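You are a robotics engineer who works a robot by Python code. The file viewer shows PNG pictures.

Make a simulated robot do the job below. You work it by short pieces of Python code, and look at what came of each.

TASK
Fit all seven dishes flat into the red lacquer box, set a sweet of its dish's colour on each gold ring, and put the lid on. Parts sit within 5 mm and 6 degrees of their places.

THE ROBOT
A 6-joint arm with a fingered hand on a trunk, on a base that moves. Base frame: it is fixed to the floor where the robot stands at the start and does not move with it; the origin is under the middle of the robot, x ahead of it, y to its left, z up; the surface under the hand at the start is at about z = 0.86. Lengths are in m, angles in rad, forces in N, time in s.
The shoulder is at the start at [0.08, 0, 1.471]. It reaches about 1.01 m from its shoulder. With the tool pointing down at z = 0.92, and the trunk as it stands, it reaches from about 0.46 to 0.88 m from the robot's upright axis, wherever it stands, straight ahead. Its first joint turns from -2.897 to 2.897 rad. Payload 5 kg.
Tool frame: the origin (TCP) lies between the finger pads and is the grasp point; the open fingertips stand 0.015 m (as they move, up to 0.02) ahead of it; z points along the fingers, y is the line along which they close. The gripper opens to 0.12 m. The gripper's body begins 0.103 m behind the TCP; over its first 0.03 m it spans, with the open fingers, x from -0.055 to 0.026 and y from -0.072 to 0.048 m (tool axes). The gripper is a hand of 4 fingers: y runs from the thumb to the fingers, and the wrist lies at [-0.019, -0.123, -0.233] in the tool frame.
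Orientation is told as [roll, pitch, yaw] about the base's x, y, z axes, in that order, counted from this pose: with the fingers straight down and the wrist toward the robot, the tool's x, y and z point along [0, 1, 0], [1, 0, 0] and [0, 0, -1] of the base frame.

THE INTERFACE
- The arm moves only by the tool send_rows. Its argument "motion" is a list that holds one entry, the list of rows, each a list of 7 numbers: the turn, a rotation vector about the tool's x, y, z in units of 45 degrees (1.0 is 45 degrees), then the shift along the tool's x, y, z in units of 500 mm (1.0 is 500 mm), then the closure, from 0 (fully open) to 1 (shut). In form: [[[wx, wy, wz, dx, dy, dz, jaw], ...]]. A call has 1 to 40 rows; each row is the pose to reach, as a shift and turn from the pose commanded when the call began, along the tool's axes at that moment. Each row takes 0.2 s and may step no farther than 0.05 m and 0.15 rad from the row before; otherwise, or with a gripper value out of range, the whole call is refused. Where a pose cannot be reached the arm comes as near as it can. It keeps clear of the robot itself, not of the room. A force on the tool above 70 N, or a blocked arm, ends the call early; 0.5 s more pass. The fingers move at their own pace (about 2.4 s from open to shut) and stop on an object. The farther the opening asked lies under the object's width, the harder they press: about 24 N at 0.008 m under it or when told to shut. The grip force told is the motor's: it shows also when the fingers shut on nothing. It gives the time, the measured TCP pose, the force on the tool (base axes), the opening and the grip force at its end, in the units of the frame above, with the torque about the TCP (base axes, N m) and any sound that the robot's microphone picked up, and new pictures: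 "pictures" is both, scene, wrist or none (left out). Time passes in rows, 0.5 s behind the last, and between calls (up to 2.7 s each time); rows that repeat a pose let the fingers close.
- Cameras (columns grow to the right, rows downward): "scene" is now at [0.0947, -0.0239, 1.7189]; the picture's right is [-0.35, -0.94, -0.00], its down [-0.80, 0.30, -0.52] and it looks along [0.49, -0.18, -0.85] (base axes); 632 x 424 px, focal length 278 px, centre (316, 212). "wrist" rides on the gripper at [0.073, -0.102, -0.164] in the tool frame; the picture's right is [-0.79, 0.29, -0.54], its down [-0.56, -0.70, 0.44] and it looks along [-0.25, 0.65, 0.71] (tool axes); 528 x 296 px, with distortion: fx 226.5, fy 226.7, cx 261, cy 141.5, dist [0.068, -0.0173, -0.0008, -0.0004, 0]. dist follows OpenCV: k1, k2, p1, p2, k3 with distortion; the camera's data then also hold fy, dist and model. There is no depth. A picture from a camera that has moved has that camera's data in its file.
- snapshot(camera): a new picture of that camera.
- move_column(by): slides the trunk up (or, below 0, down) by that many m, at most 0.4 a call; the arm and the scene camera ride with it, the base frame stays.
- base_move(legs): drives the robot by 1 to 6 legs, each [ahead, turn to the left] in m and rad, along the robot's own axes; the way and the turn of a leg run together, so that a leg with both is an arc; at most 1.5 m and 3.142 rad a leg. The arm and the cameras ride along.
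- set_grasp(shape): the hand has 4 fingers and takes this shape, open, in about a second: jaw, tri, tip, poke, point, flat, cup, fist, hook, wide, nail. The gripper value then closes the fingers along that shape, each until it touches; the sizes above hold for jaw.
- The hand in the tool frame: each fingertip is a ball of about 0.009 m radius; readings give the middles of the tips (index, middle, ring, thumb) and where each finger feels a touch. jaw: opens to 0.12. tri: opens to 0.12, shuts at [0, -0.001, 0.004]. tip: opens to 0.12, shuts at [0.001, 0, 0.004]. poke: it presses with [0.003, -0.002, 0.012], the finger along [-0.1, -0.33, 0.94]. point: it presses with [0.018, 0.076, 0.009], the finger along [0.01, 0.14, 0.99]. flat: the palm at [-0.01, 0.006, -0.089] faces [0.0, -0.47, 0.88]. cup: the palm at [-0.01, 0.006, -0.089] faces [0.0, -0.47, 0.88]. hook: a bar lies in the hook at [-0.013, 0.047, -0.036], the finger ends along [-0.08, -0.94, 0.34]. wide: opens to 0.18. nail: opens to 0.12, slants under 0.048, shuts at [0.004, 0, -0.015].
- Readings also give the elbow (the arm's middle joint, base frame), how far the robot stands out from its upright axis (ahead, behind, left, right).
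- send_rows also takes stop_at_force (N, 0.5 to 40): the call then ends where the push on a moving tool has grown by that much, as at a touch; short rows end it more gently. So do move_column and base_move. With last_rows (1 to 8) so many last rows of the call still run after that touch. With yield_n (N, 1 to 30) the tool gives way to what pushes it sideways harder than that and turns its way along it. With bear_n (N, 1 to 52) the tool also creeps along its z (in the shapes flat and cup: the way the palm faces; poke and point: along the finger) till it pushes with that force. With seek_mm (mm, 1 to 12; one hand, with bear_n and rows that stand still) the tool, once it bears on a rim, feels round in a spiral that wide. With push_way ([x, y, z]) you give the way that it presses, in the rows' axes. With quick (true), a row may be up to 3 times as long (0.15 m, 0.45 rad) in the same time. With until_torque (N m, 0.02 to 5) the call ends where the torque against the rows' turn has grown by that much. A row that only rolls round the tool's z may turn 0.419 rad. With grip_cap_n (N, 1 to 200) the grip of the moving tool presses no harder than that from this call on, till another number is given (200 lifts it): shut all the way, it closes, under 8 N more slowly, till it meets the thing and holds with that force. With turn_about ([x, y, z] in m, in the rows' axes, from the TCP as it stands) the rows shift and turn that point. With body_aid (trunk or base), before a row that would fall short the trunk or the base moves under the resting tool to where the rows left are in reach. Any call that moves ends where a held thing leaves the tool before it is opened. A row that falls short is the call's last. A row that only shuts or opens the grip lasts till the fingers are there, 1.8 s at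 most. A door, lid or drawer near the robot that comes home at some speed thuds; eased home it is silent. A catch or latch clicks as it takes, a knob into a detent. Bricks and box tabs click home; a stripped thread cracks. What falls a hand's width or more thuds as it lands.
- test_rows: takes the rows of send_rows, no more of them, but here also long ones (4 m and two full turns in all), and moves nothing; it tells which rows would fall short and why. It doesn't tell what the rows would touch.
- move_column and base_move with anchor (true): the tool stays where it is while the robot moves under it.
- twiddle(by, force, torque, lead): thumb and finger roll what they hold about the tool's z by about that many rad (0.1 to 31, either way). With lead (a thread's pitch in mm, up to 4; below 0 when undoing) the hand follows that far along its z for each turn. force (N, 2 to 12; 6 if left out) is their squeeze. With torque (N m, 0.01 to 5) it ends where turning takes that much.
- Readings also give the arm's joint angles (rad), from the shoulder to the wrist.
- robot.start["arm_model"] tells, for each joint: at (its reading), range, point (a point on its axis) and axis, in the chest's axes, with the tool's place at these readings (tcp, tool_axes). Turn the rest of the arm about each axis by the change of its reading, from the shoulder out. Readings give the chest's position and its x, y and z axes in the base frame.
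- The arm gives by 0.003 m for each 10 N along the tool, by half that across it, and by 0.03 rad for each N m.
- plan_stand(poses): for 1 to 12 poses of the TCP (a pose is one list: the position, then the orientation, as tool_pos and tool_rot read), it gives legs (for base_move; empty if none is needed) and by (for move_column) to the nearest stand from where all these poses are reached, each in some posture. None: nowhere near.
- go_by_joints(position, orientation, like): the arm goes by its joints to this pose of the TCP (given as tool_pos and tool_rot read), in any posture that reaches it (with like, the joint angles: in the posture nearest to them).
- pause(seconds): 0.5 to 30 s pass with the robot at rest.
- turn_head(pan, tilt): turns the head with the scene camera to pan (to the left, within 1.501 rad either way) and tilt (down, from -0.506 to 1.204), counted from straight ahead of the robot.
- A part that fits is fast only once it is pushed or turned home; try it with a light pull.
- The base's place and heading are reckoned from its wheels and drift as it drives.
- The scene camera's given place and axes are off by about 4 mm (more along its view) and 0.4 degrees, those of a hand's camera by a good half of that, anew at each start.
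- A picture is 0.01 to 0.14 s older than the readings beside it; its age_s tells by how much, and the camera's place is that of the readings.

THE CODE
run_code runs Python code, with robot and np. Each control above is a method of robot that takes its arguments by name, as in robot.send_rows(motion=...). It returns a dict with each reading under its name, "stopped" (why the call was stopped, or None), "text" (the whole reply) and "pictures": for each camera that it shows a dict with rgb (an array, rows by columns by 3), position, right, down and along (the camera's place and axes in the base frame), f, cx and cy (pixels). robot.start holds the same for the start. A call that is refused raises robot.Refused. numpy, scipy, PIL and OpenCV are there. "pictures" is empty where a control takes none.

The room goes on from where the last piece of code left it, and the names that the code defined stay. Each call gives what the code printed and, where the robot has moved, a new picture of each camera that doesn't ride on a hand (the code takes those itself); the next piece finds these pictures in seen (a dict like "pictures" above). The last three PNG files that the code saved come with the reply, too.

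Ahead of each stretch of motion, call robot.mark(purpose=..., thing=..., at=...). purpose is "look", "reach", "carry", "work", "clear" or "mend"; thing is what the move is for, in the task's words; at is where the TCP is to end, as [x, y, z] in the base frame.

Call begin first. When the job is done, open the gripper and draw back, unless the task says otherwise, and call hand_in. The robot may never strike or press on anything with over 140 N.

Request:
begin()

```text
The code runs in /workdir/runs/start0.
t: 0.0
tool_pos: [0.6561, -0.2864, 1.1753]
tool_rot: [0.001, -0.001, 0.0]
wrist_force: [-0.2, 0.1, 0.4]
ft_torque: [0.02, 0.01, 0.0]
grip_width: 0.1196
grip_force: 0.0
shape: jaw
fingertips: [[0.0078, 0.068, 0.0038], [-0.0141, 0.0685, 0.0056], [-0.0365, 0.0681, -0.0003], [-0.0001, -0.0692, 0.0018]]
joint angles: [0.592, 0.691, 0.0, 1.719, 0.354, -1.834, -0.398]
elbow: [0.3201, -0.1638, 1.1812]
trunk travel left (down, up): [-0.75, 0.09]
robot x, y, heading: [0.003, 0.0016, 0.004]
stands out: [0.747, 0.296, 0.338, 0.355]
chest position: [0.0009, -0.0009, 1.4711]
chest axes: [[1.0, 0.0, -0.0001], [0.0, 1.0, 0.0001], [0.0001, -0.0001, 1.0]]
head pan, tilt: [-0.354, 1.025]
at 0 s; pictures: scene
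```

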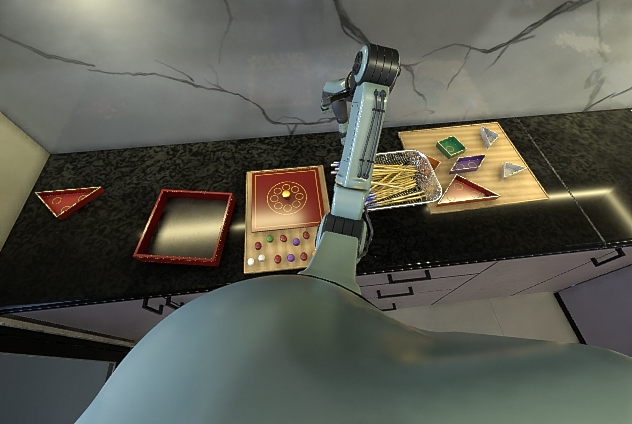

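```python
import numpy as np, cv2
from PIL import Image
print(robot.start.keys())
print(robot.start['arm_model'])
s=robot.snapshot(camera='scene')
print(s.keys())
p=s['pictures']['scene']
print({k:v for k,v in p.items() if k!='rgb'})
w=robot.snapshot(camera='wrist')['pictures']['wrist']
print({k:v for k,v in w.items() if k!='rgb'})
def save(name,rgb,box=None,k=3):
    im=Image.fromarray(np.asarray(rgb).astype(np.uint8))
    if box: im=im.crop(box)
    im=im.resize((int(im.width*k),int(im.height*k)),Image.LANCZOS)
    im.save(name)
save('a.png',p['rgb'],(20,140,340,300),5)
save('b.png',p['rgb'],(330,100,570,240),6)
save('c.png',w['rgb'],None,3)
```

```text
dict_keys(['stopped', 'text', 't', 'tool_pos', 'tool_rot', 'wrist_force', 'ft_torque', 'grip_width', 'grip_force', 'shape', 'fingertips', 'joint angles', 'elbow', 'trunk travel left (down, up)', 'robot x, y, heading', 'stands out', 'chest position', 'chest axes', 'head pan, tilt', 'pictures', 'arm_model'])
{'at': [0.59236, 0.6908, 0.0, 1.71863, 0.355, -1.83382, -0.39706], 'range': [[-2.86234, 2.86234], [-1.15192, 2.16421], [0.0, 0.0], [0.03491, 2.56563], [-2.86234, 2.86234], [-2.00713, 2.00713], [-3.00197, 3.00197]], 'point': [[0.0798, 0.0002, 0.1051], [0.0799, 0.0002, 0.0001], [0.1444, -0.0433, -0.094], [0.3198, -0.1614, -0.289], [0.404, -0.218, -0.234], [0.5322, -0.3043, -0.0621], [0.5743, -0.3043, -0.118]], 'axis': [[0.0001, -0.0001, -1.0], [-0.5584, -0.8296, 0.0], [0.0, 0.0, 0.0], [-0.5584, -0.8296, 0.0], [0.5546, -0.3732, 0.7437], [-0.309, -0.9222, -0.2324], [0.6018, -0.0004, -0.7986]], 'slides': [False, False, False, False, False, False, False], 'tcp': [0.6551, -0.285, -0.2951], 'tool_axes': [[0.0002, 1.0, -0.0004], [1.0, -0.0002, 0.0], [0.0, -0.0004, -1.0]]}
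dict_keys(['stopped', 'text', 'taken', 'pictures'])
{'position': array([ 0.0947, -0.0239,  1.7189]), 'right': array([-3.462e-01, -9.381e-01, -1.000e-04]), 'down': array([-0.8014,  0.2958, -0.5198]), 'along': array([ 0.4877, -0.1799, -0.8543]), 'f': 277.7, 'cx': 316.0, 'cy': 212.0, 'age_s': 0.03}
{'position': array([ 0.5522, -0.2134,  1.3396]), 'right': array([ 0.2878, -0.7898,  0.5416]), 'down': array([-0.7016, -0.5588, -0.4422]), 'along': array([ 0.6519, -0.2528, -0.7149]), 'f': 226.5, 'cx': 261.0, 'cy': 141.5, 'fy': 226.7, 'dist': array([ 0.068 , -0.0173, -0.0008, -0.0004,  0.    ]), 'model': 'radial', 'age_s': 0.022}
at 0 s; pictures: a.png, b.png, c.png
```

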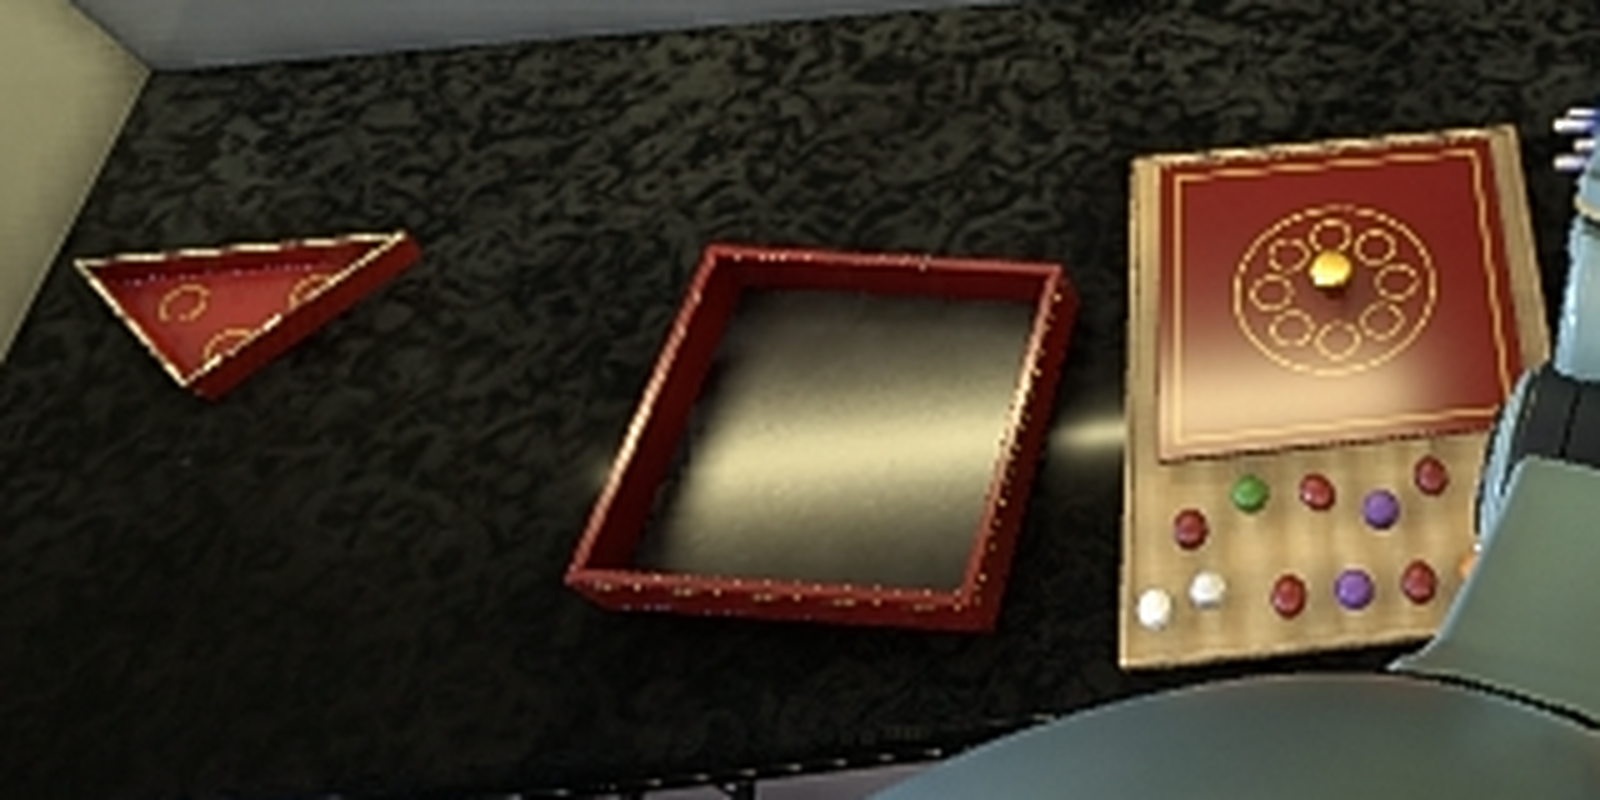

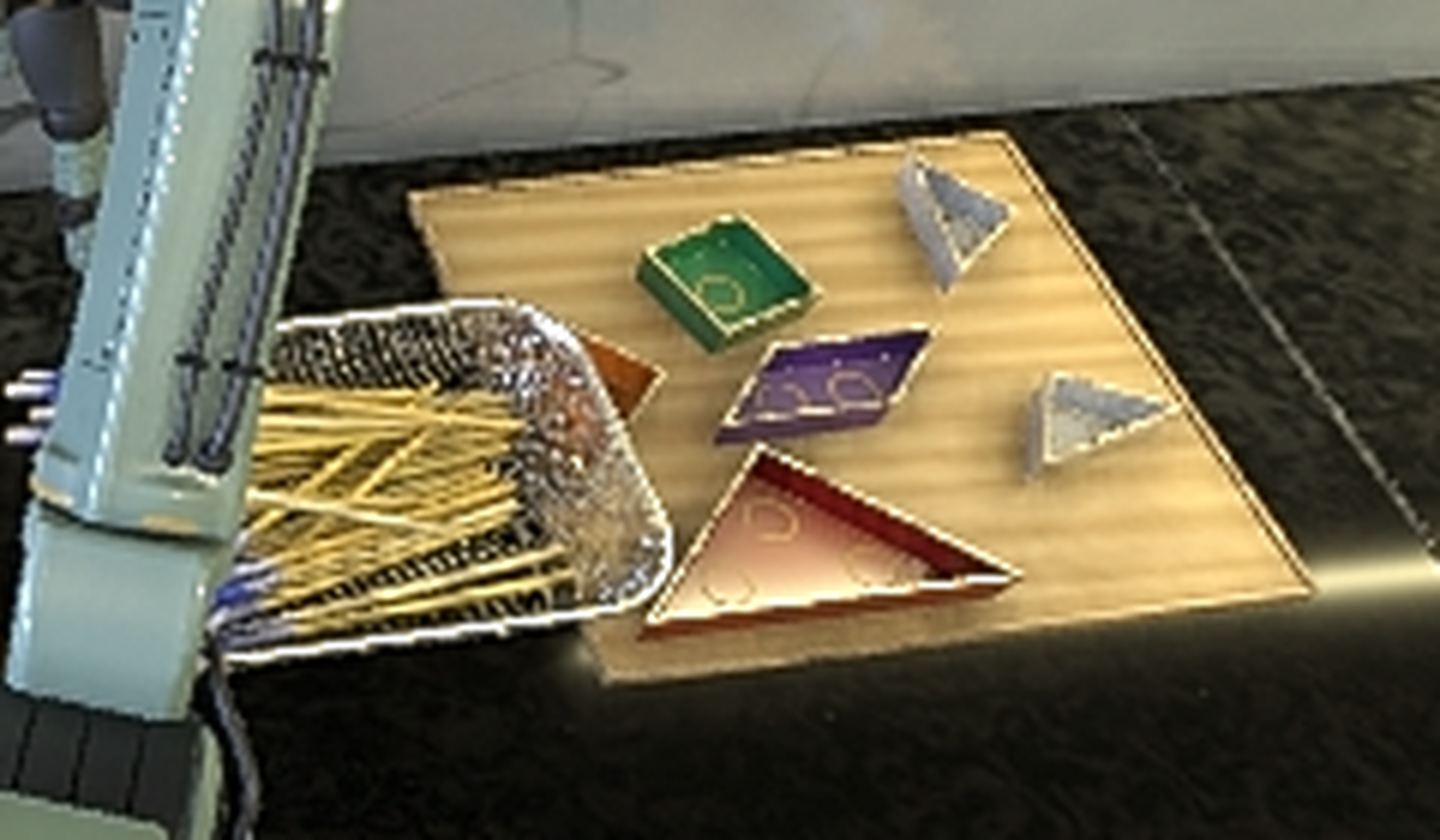

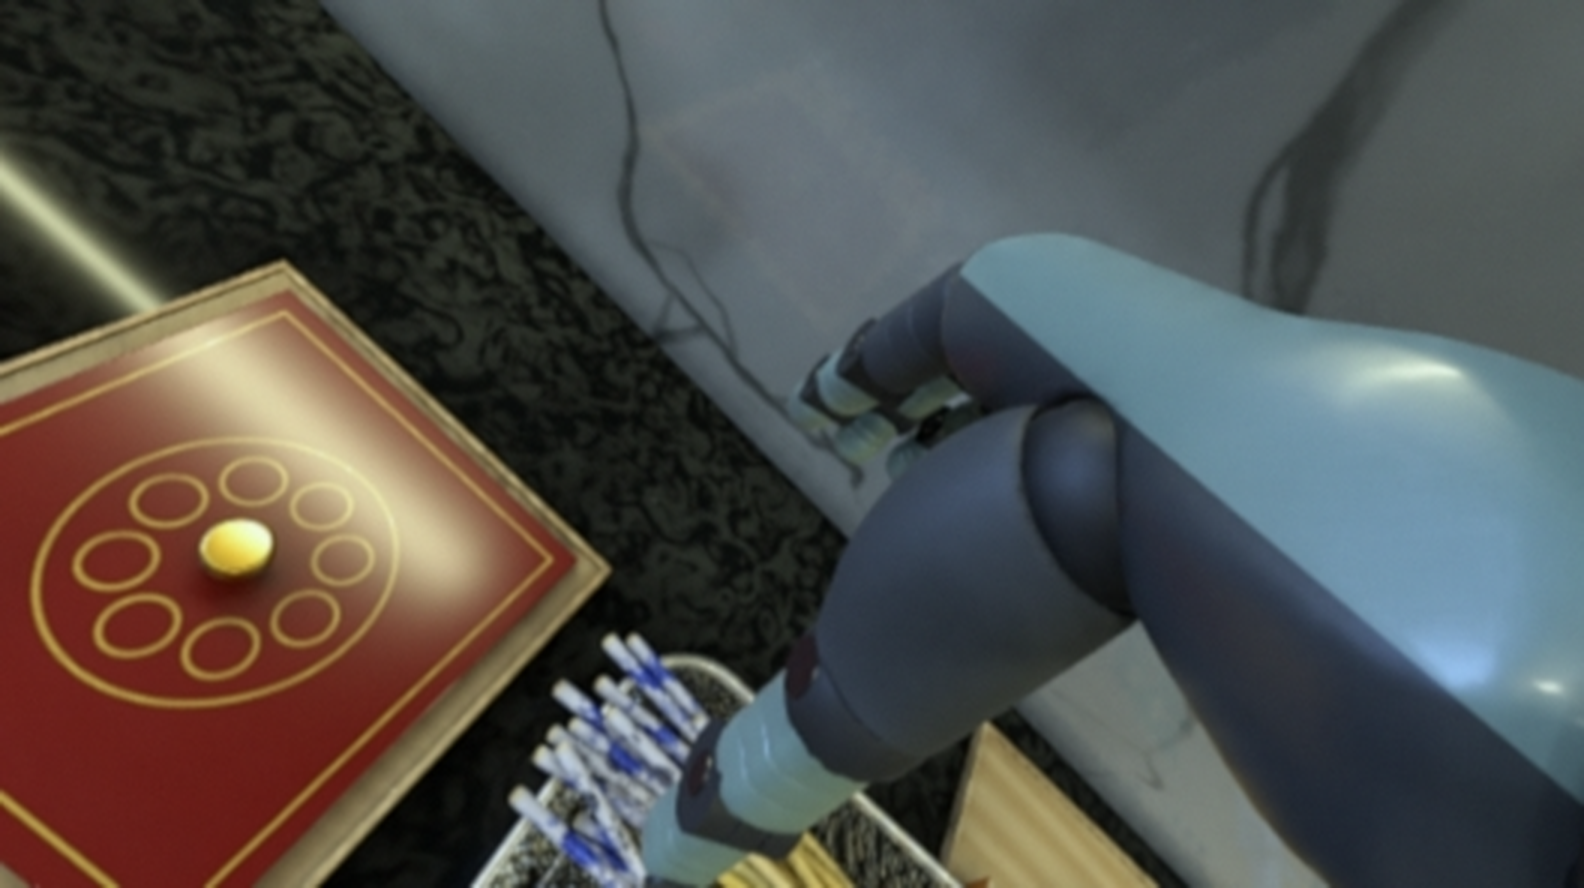

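```python
def proj(cam,P):
    P=np.asarray(P,float); d=P-cam['position']
    x=d@cam['right']; y=d@cam['down']; z=d@cam['along']
    x=x/z; y=y/z
    if 'dist' in cam:
        k1,k2,p1,p2,k3=cam['dist']; r2=x*x+y*y
        rad=1+k1*r2+k2*r2**2+k3*r2**3
        xd=x*rad+2*p1*x*y+p2*(r2+2*x*x); yd=y*rad+p1*(r2+2*y*y)+2*p2*x*y
        u=cam['f']*xd+cam['cx']; v=cam['fy']*yd+cam['cy']
        bad=(z<=0)|(r2>2.6)
    else:
        u=cam['f']*x+cam['cx']; v=cam['f']*y+cam['cy']; bad=z<=0
    u=np.where(bad,-1e3,u); v=np.where(bad,-1e3,v)
    return np.stack([u,v],-1)
def ray(cam,uv):
    u,v=uv
    if 'dist' in cam:
        K=np.array([[cam['f'],0,cam['cx']],[0,cam['fy'],cam['cy']],[0,0,1]])
        x,y=cv2.undistortPointsIter(np.array([[[u,v]]],float),K,np.array(cam['dist']),None,None,(3,50,1e-9))[0,0]
    else:
        x=(u-cam['cx'])/cam['f']; y=(v-cam['cy'])/cam['f']
    d=x*cam['right']+y*cam['down']+cam['along']
    return d/np.linalg.norm(d)
def hit(cam,uv,z):
    d=ray(cam,uv); return cam['position']+d*(z-cam['position'][2])/d[2]
def ortho(cam,x0,x1,y0,y1,z,res=0.0005,grid=0.05,name=None,pts=None,polys=None):
    # up = +x, left = +y
    H=int(round((x1-x0)/res)); W=int(round((y1-y0)/res))
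    X=x1-(np.arange(H)+.5)*res; Y=y1-(np.arange(W)+.5)*res
    XX,YY=np.meshgrid(X,Y,indexing='ij')
    uv=proj(cam,np.stack([XX,YY,np.full_like(XX,z)],-1))
    im=cv2.remap(np.asarray(cam['rgb']).astype(np.uint8),(uv[...,0]-PO).astype(np.float32),(uv[...,1]-PO).astype(np.float32),cv2.INTER_CUBIC)
    im=np.ascontiguousarray(im)
    tp=lambda x,y:(int(round((y1-y)/res-.5)),int(round((x1-x)/res-.5)))
    if grid:
        for x in np.arange(np.ceil(x0/grid)*grid,x1,grid):
            for y in np.arange(np.ceil(y0/grid)*grid,y1,grid):
                cv2.drawMarker(im,tp(x,y),(0,255,255),cv2.MARKER_CROSS,7,1)
            cv2.putText(im,'%.2f'%x,(2,tp(x,0)[1]+4),cv2.FONT_HERSHEY_SIMPLEX,0.45,(0,255,255),1)
        for y in np.arange(np.ceil(y0/grid)*grid,y1,grid):
            cv2.putText(im,'%.2f'%y,(tp(0,y)[0]-20,12),cv2.FONT_HERSHEY_SIMPLEX,0.45,(0,255,255),1)
    if pts is not None:
        for q in pts: cv2.drawMarker(im,tp(q[0],q[1]),(255,0,255),cv2.MARKER_TILTED_CROSS,9,1)
    if polys is not None:
        for pl in polys:
            cv2.polylines(im,[np.array([tp(q[0],q[1]) for q in pl],np.int32)],True,(0,255,0),1,cv2.LINE_AA)
    if name: Image.fromarray(im).save(name)
    return im
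PO=0.0
S0=p; W0=w
ortho(S0,0.3,1.0,-1.1,0.8,0.86,res=0.001,grid=0.1,name='a.png');
ortho(S0,0.35,0.85,-0.3,0.75,0.89,res=0.0006,name='b.png');
ortho(S0,0.35,0.95,-1.0,-0.3,0.89,res=0.0005,name='c.png');
```

```text
at 0 s; pictures: a.png, b.png, c.png
```

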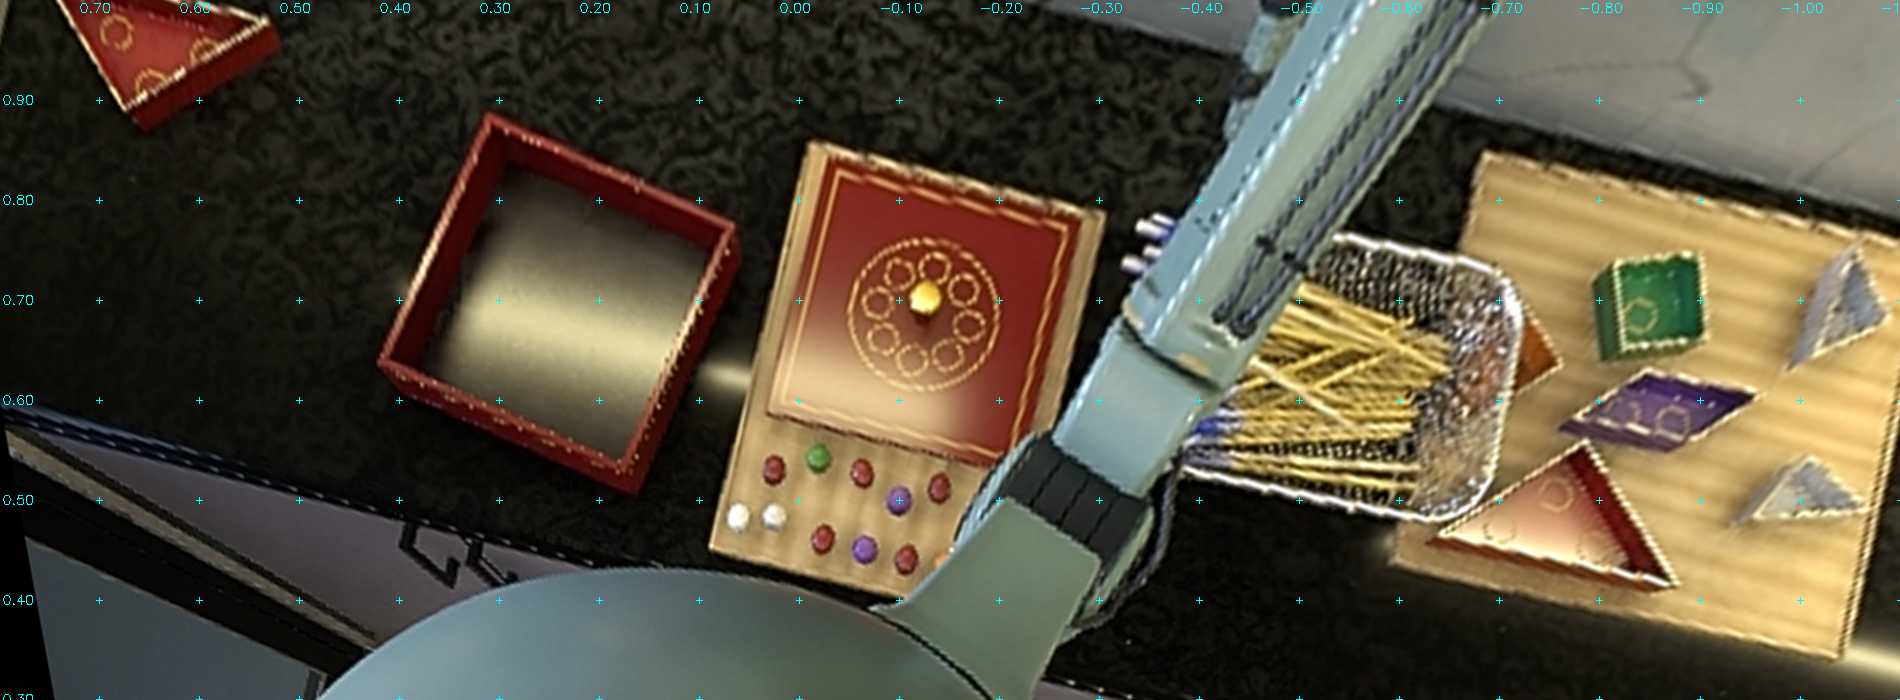

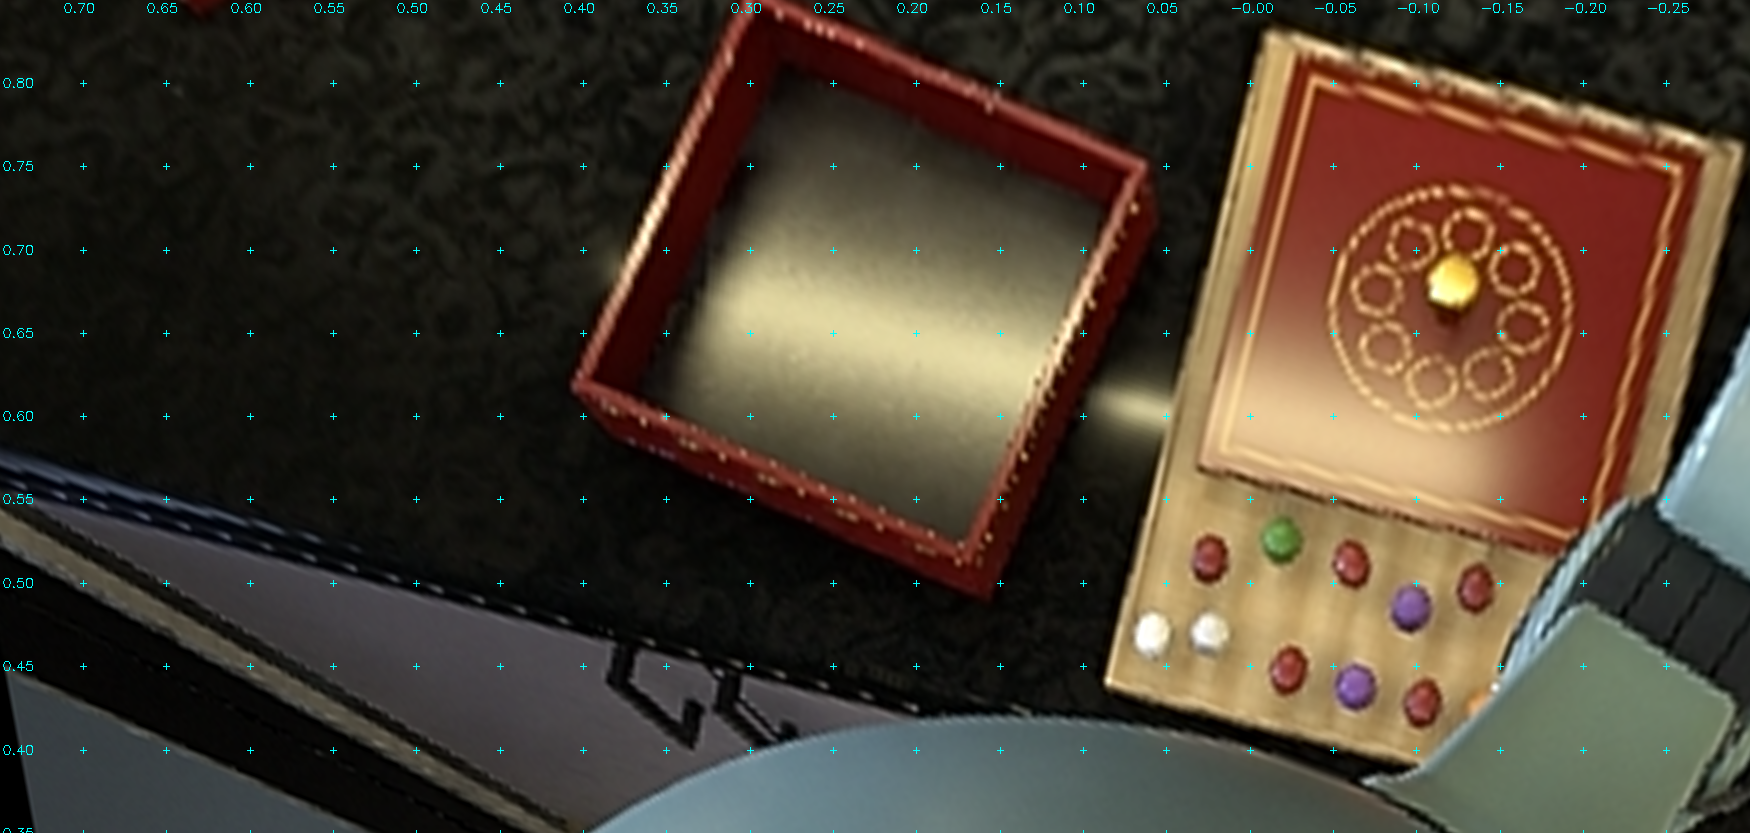

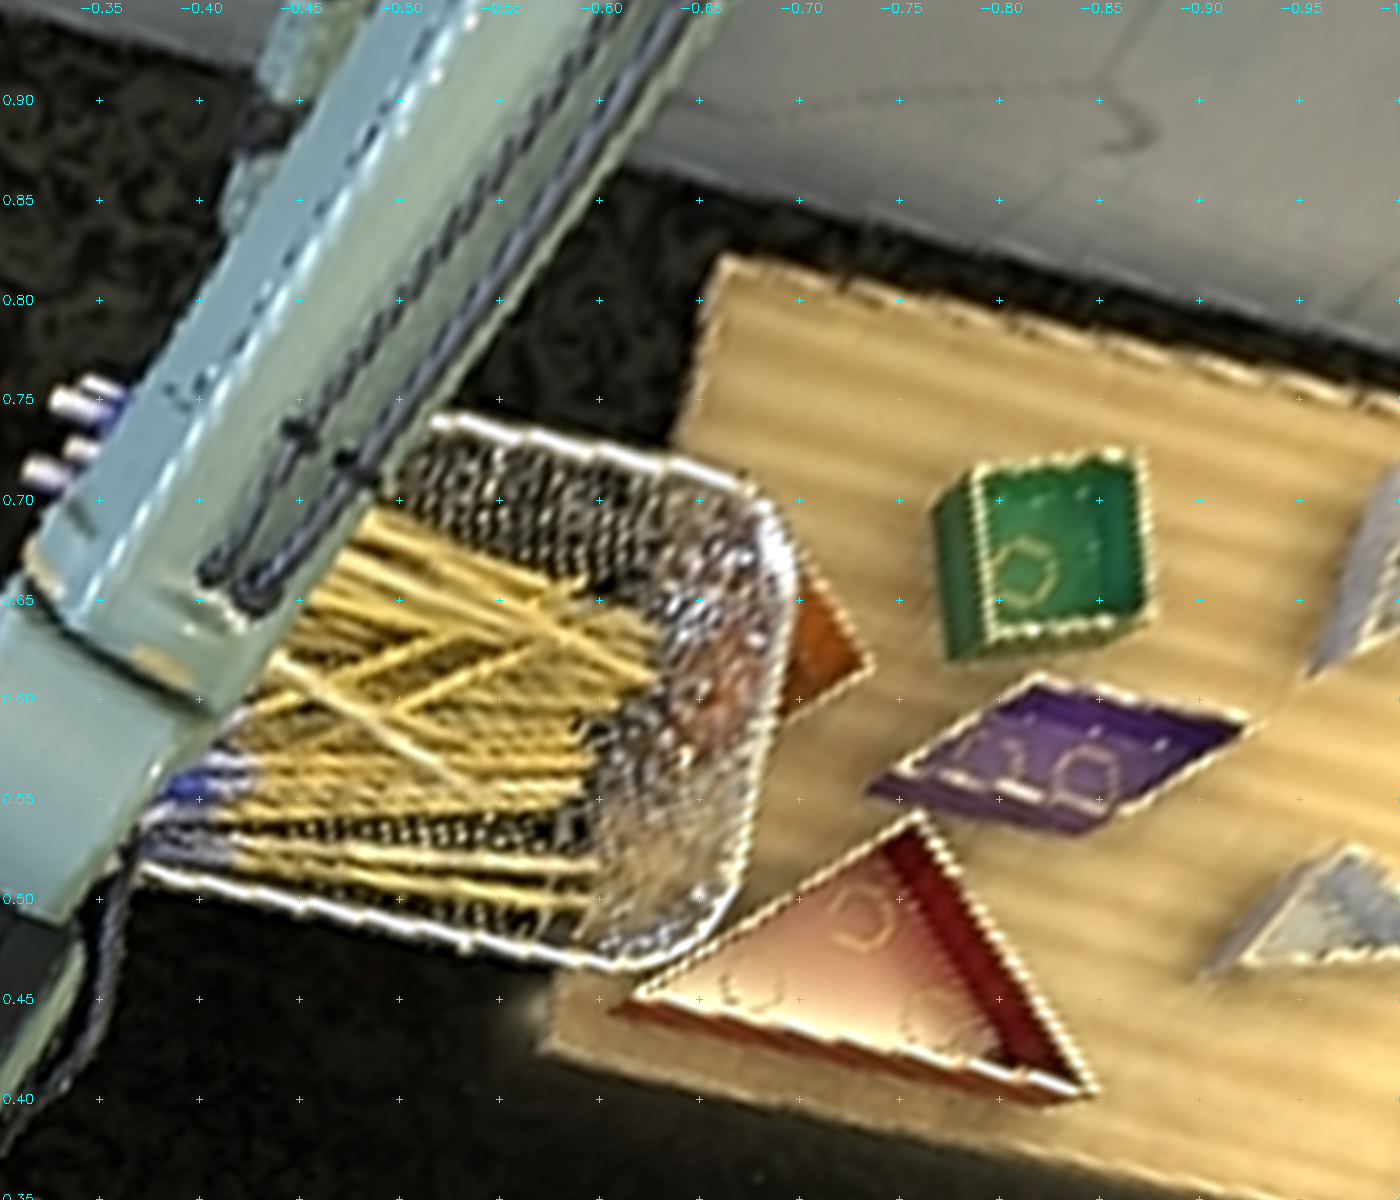

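```python
robot.mark(purpose='look',thing='dishes and the floor along the counter',at=[0.656,-0.286,1.175])
r=robot.turn_head(pan=-1.3,tilt=1.0)
S1=r['pictures']['scene']
print({k:v for k,v in S1.items() if k!='rgb'})
save('a.png',S1['rgb'],None,2.5)
ortho(S1,0.3,0.95,-1.15,-0.3,0.89,res=0.0006,name='b.png');
ortho(S1,-1.2,1.0,-2.4,0.2,0.0,res=0.002,grid=0.2,name='c.png');
```

```text
{'position': array([ 0.0491, -0.0678,  1.7206]), 'right': array([-0.9629, -0.2697,  0.    ]), 'down': array([-0.227 ,  0.8103, -0.5402]), 'along': array([ 0.1457, -0.5202, -0.8415]), 'f': 277.7, 'cx': 316.0, 'cy': 212.0, 'age_s': 0.025}
at 2 s; pictures: scene, a.png, b.png, c.png
```

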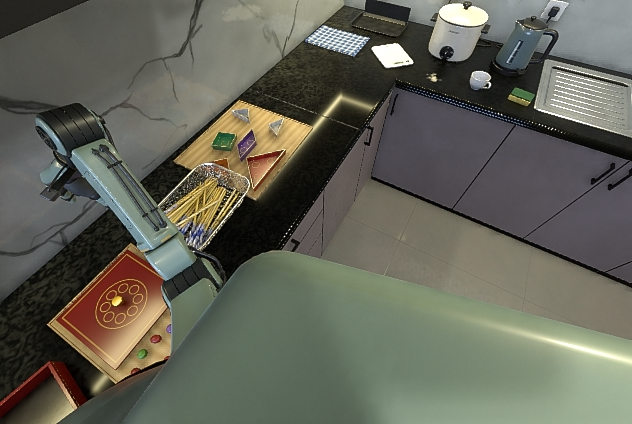

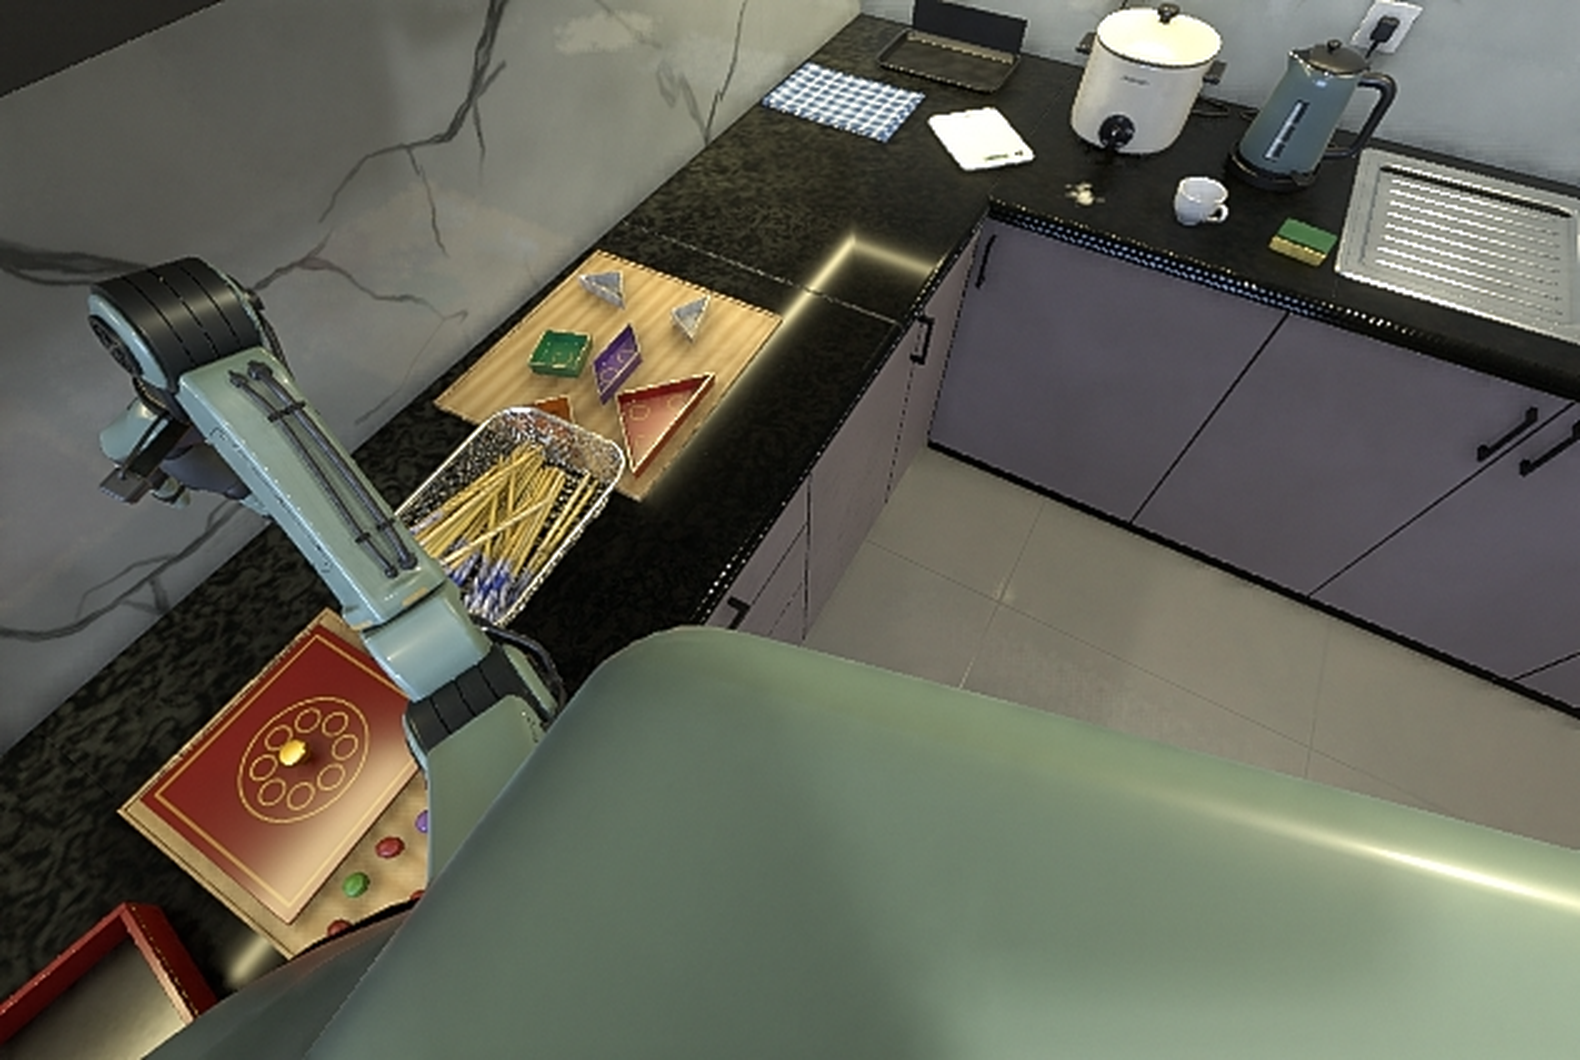

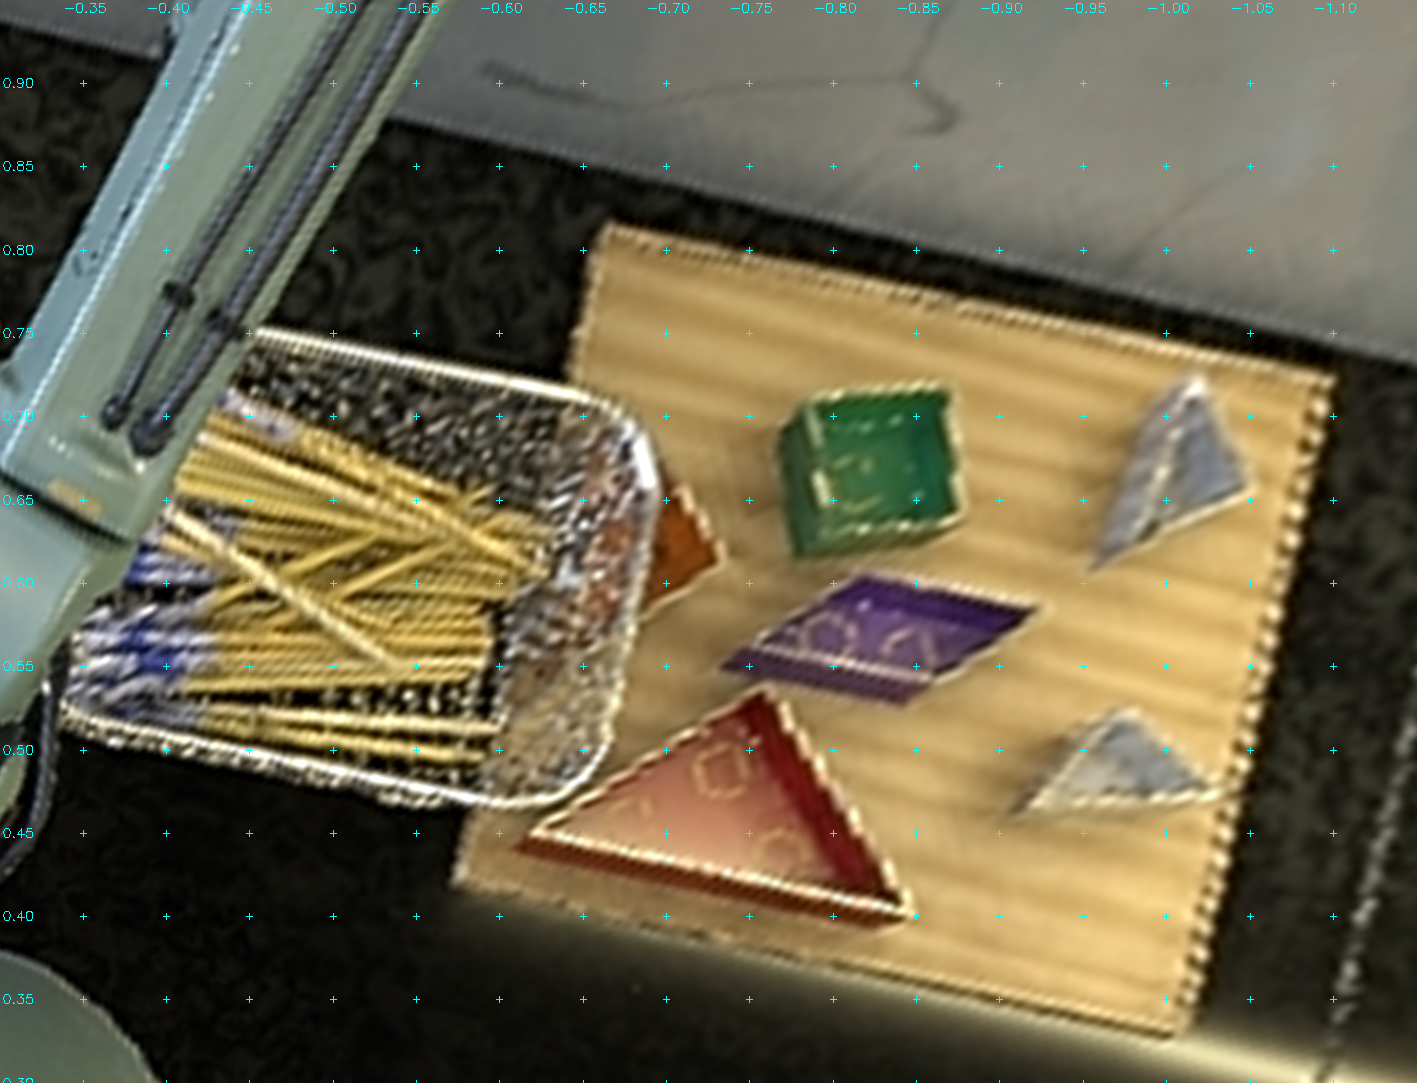

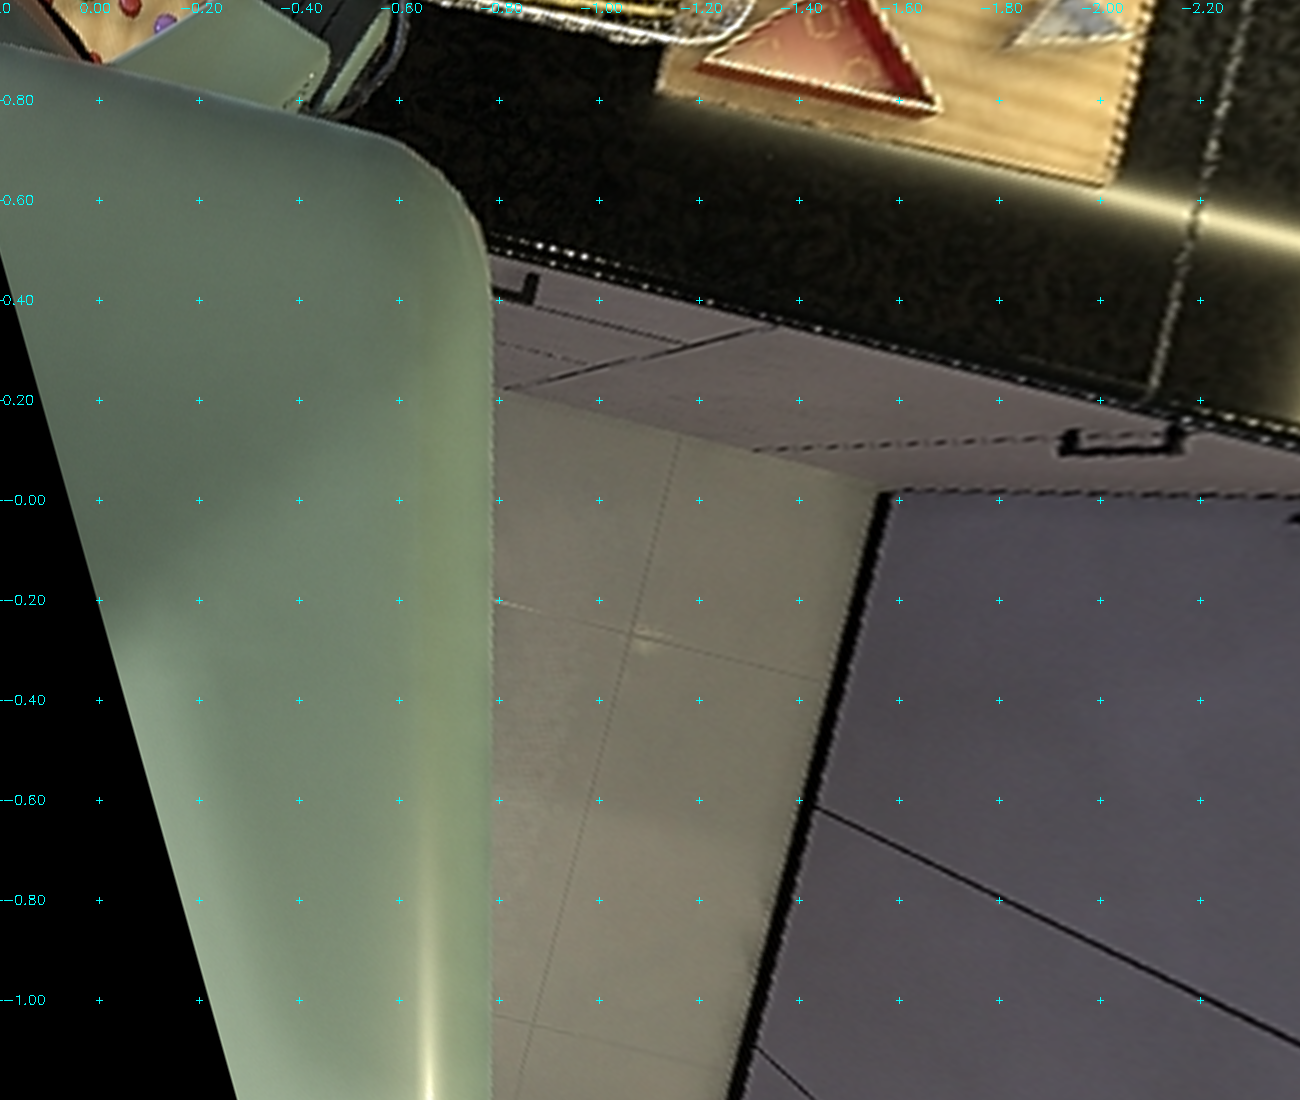

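```python
from scipy.spatial.transform import Rotation as Rot
from scipy.optimize import least_squares
AM=robot.start['arm_model']
R0=np.array([[0,1,0],[1,0,0],[0,0,-1.]]).T
def rpy2R(rpy): return Rot.from_euler('xyz',rpy).as_matrix()@R0
def R2rpy(R): return Rot.from_matrix(R@R0.T).as_euler('xyz')
def fk(q,full=False):
    R=np.eye(3); t=np.zeros(3); pts=[]
    for i in range(7):
        a=np.array(AM['axis'][i]); pt=np.array(AM['point'][i])
        pts.append(R@pt+t)
        if np.linalg.norm(a)<.1: continue
        Ri=Rot.from_rotvec(a/np.linalg.norm(a)*(q[i]-AM['at'][i])).as_matrix()
        t=R@(pt-Ri@pt)+t; R=R@Ri
    P=R@np.array(AM['tcp'])+t; A=R@np.array(AM['tool_axes']).T
    return (P,A,pts) if full else (P,A)
print(fk(AM['at'],True))
ang=np.radians(-13.4); NN=np.array([np.cos(ang),np.sin(ang)]); TT=np.array([-np.sin(ang),np.cos(ang)])
def endpose(legs,x=0,y=0,h=0):
    for a,t in legs:
        if abs(t)<1e-6: x+=a*np.cos(h); y+=a*np.sin(h)
        else:
            x+=a/t*(np.sin(h+t)-np.sin(h)); y+=-a/t*(np.cos(h+t)-np.cos(h)); h+=t
    return x,y,h
for poses in ([[0.66,-1.0,0.9,0,0,-0.3]],[[0.66,-1.0,0.9,0,0,-1.0]],[[0.66,-1.0,0.9,0,0,1.0]],[[0.66,-1.0,0.9,0,0,-0.8],[0.67,0.23,0.9,0,0,0.5]],[[0.46,-0.73,0.9,0,0,-0.8],[0.67,0.23,0.9,0,0,0.5]],[[0.93,0.62,0.9,0,0,0.4],[0.67,0.23,0.9,0,0,0.]],[[0.75,-1.0,0.9,0,0,-0.3]]):
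    try:
        r=robot.plan_stand(poses=poses); print(r['text'])
        if r.get('legs') is not None:
            e=endpose(r['legs']); print('  end',np.round(e,3),'n,t',np.round([e[:2]@NN,e[:2]@TT],3),'head rel',np.degrees(e[2]-ang))
    except Exception as ex: print('ERR',ex)
```

```text
(array([ 0.6551, -0.285 , -0.2951]), array([[ 2.e-04,  1.e+00,  0.e+00],
       [ 1.e+00, -2.e-04, -4.e-04],
       [-4.e-04,  0.e+00, -1.e+00]]), [array([0.0798, 0.0002, 0.1051]), array([0.0799, 0.0002, 0.0001]), array([ 0.1444, -0.0433, -0.094 ]), array([ 0.3198, -0.1614, -0.289 ]), array([ 0.404, -0.218, -0.234]), array([ 0.5322, -0.3043, -0.0621]), array([ 0.5743, -0.3043, -0.118 ])])
legs: [[0.0, 1.405], [-0.9124, 0.0], [0.0, -1.405]]
by: -0.3
  end [-0.151 -0.9    0.   ] n,t [ 0.062 -0.91 ] head rel 13.4
legs: [[0.0, 1.447], [-0.6047, 0.0], [0.0, -1.447]]
by: -0.3
  end [-0.075 -0.6    0.   ] n,t [ 0.066 -0.601] head rel 13.4
legs: None
by: None
legs: None
by: None
legs: [[0.0, -1.571], [0.15, 0.0], [0.0, 1.571]]
by: -0.2
  end [-0.   -0.15  0.  ] n,t [ 0.035 -0.146] head rel 13.4
legs: [[0.0, 1.25], [0.4743, 0.0], [0.0, -1.25]]
by: -0.2
  end [0.15 0.45 0.  ] n,t [0.041 0.473] head rel 13.4
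legs: None
by: None
at 2 s; pictures: scene
```

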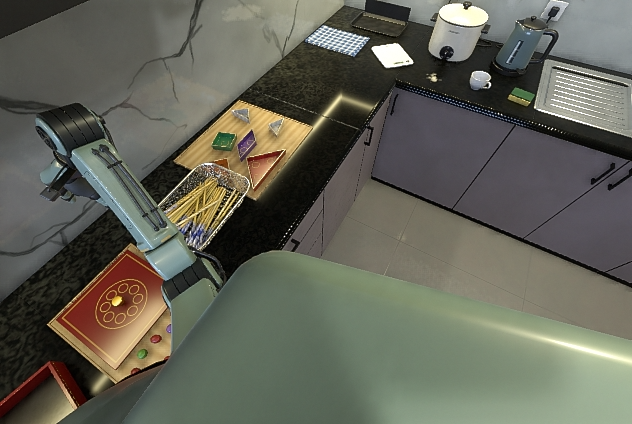

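```python
robot.mark(purpose='look',thing='red dish at the left and the floor there',at=[0.656,-0.286,1.175])
r=robot.turn_head(pan=0.85,tilt=1.0)
S2=r['pictures']['scene']
save('a.png',S2['rgb'],None,2.5)
ortho(S2,0.4,1.1,-0.1,0.9,0.89,res=0.0006,name='b.png');
ortho(S2,-1.2,1.2,-0.2,2.4,0.0,res=0.002,grid=0.2,name='c.png');
```

```text
at 4 s; pictures: scene, a.png, b.png, c.png
```

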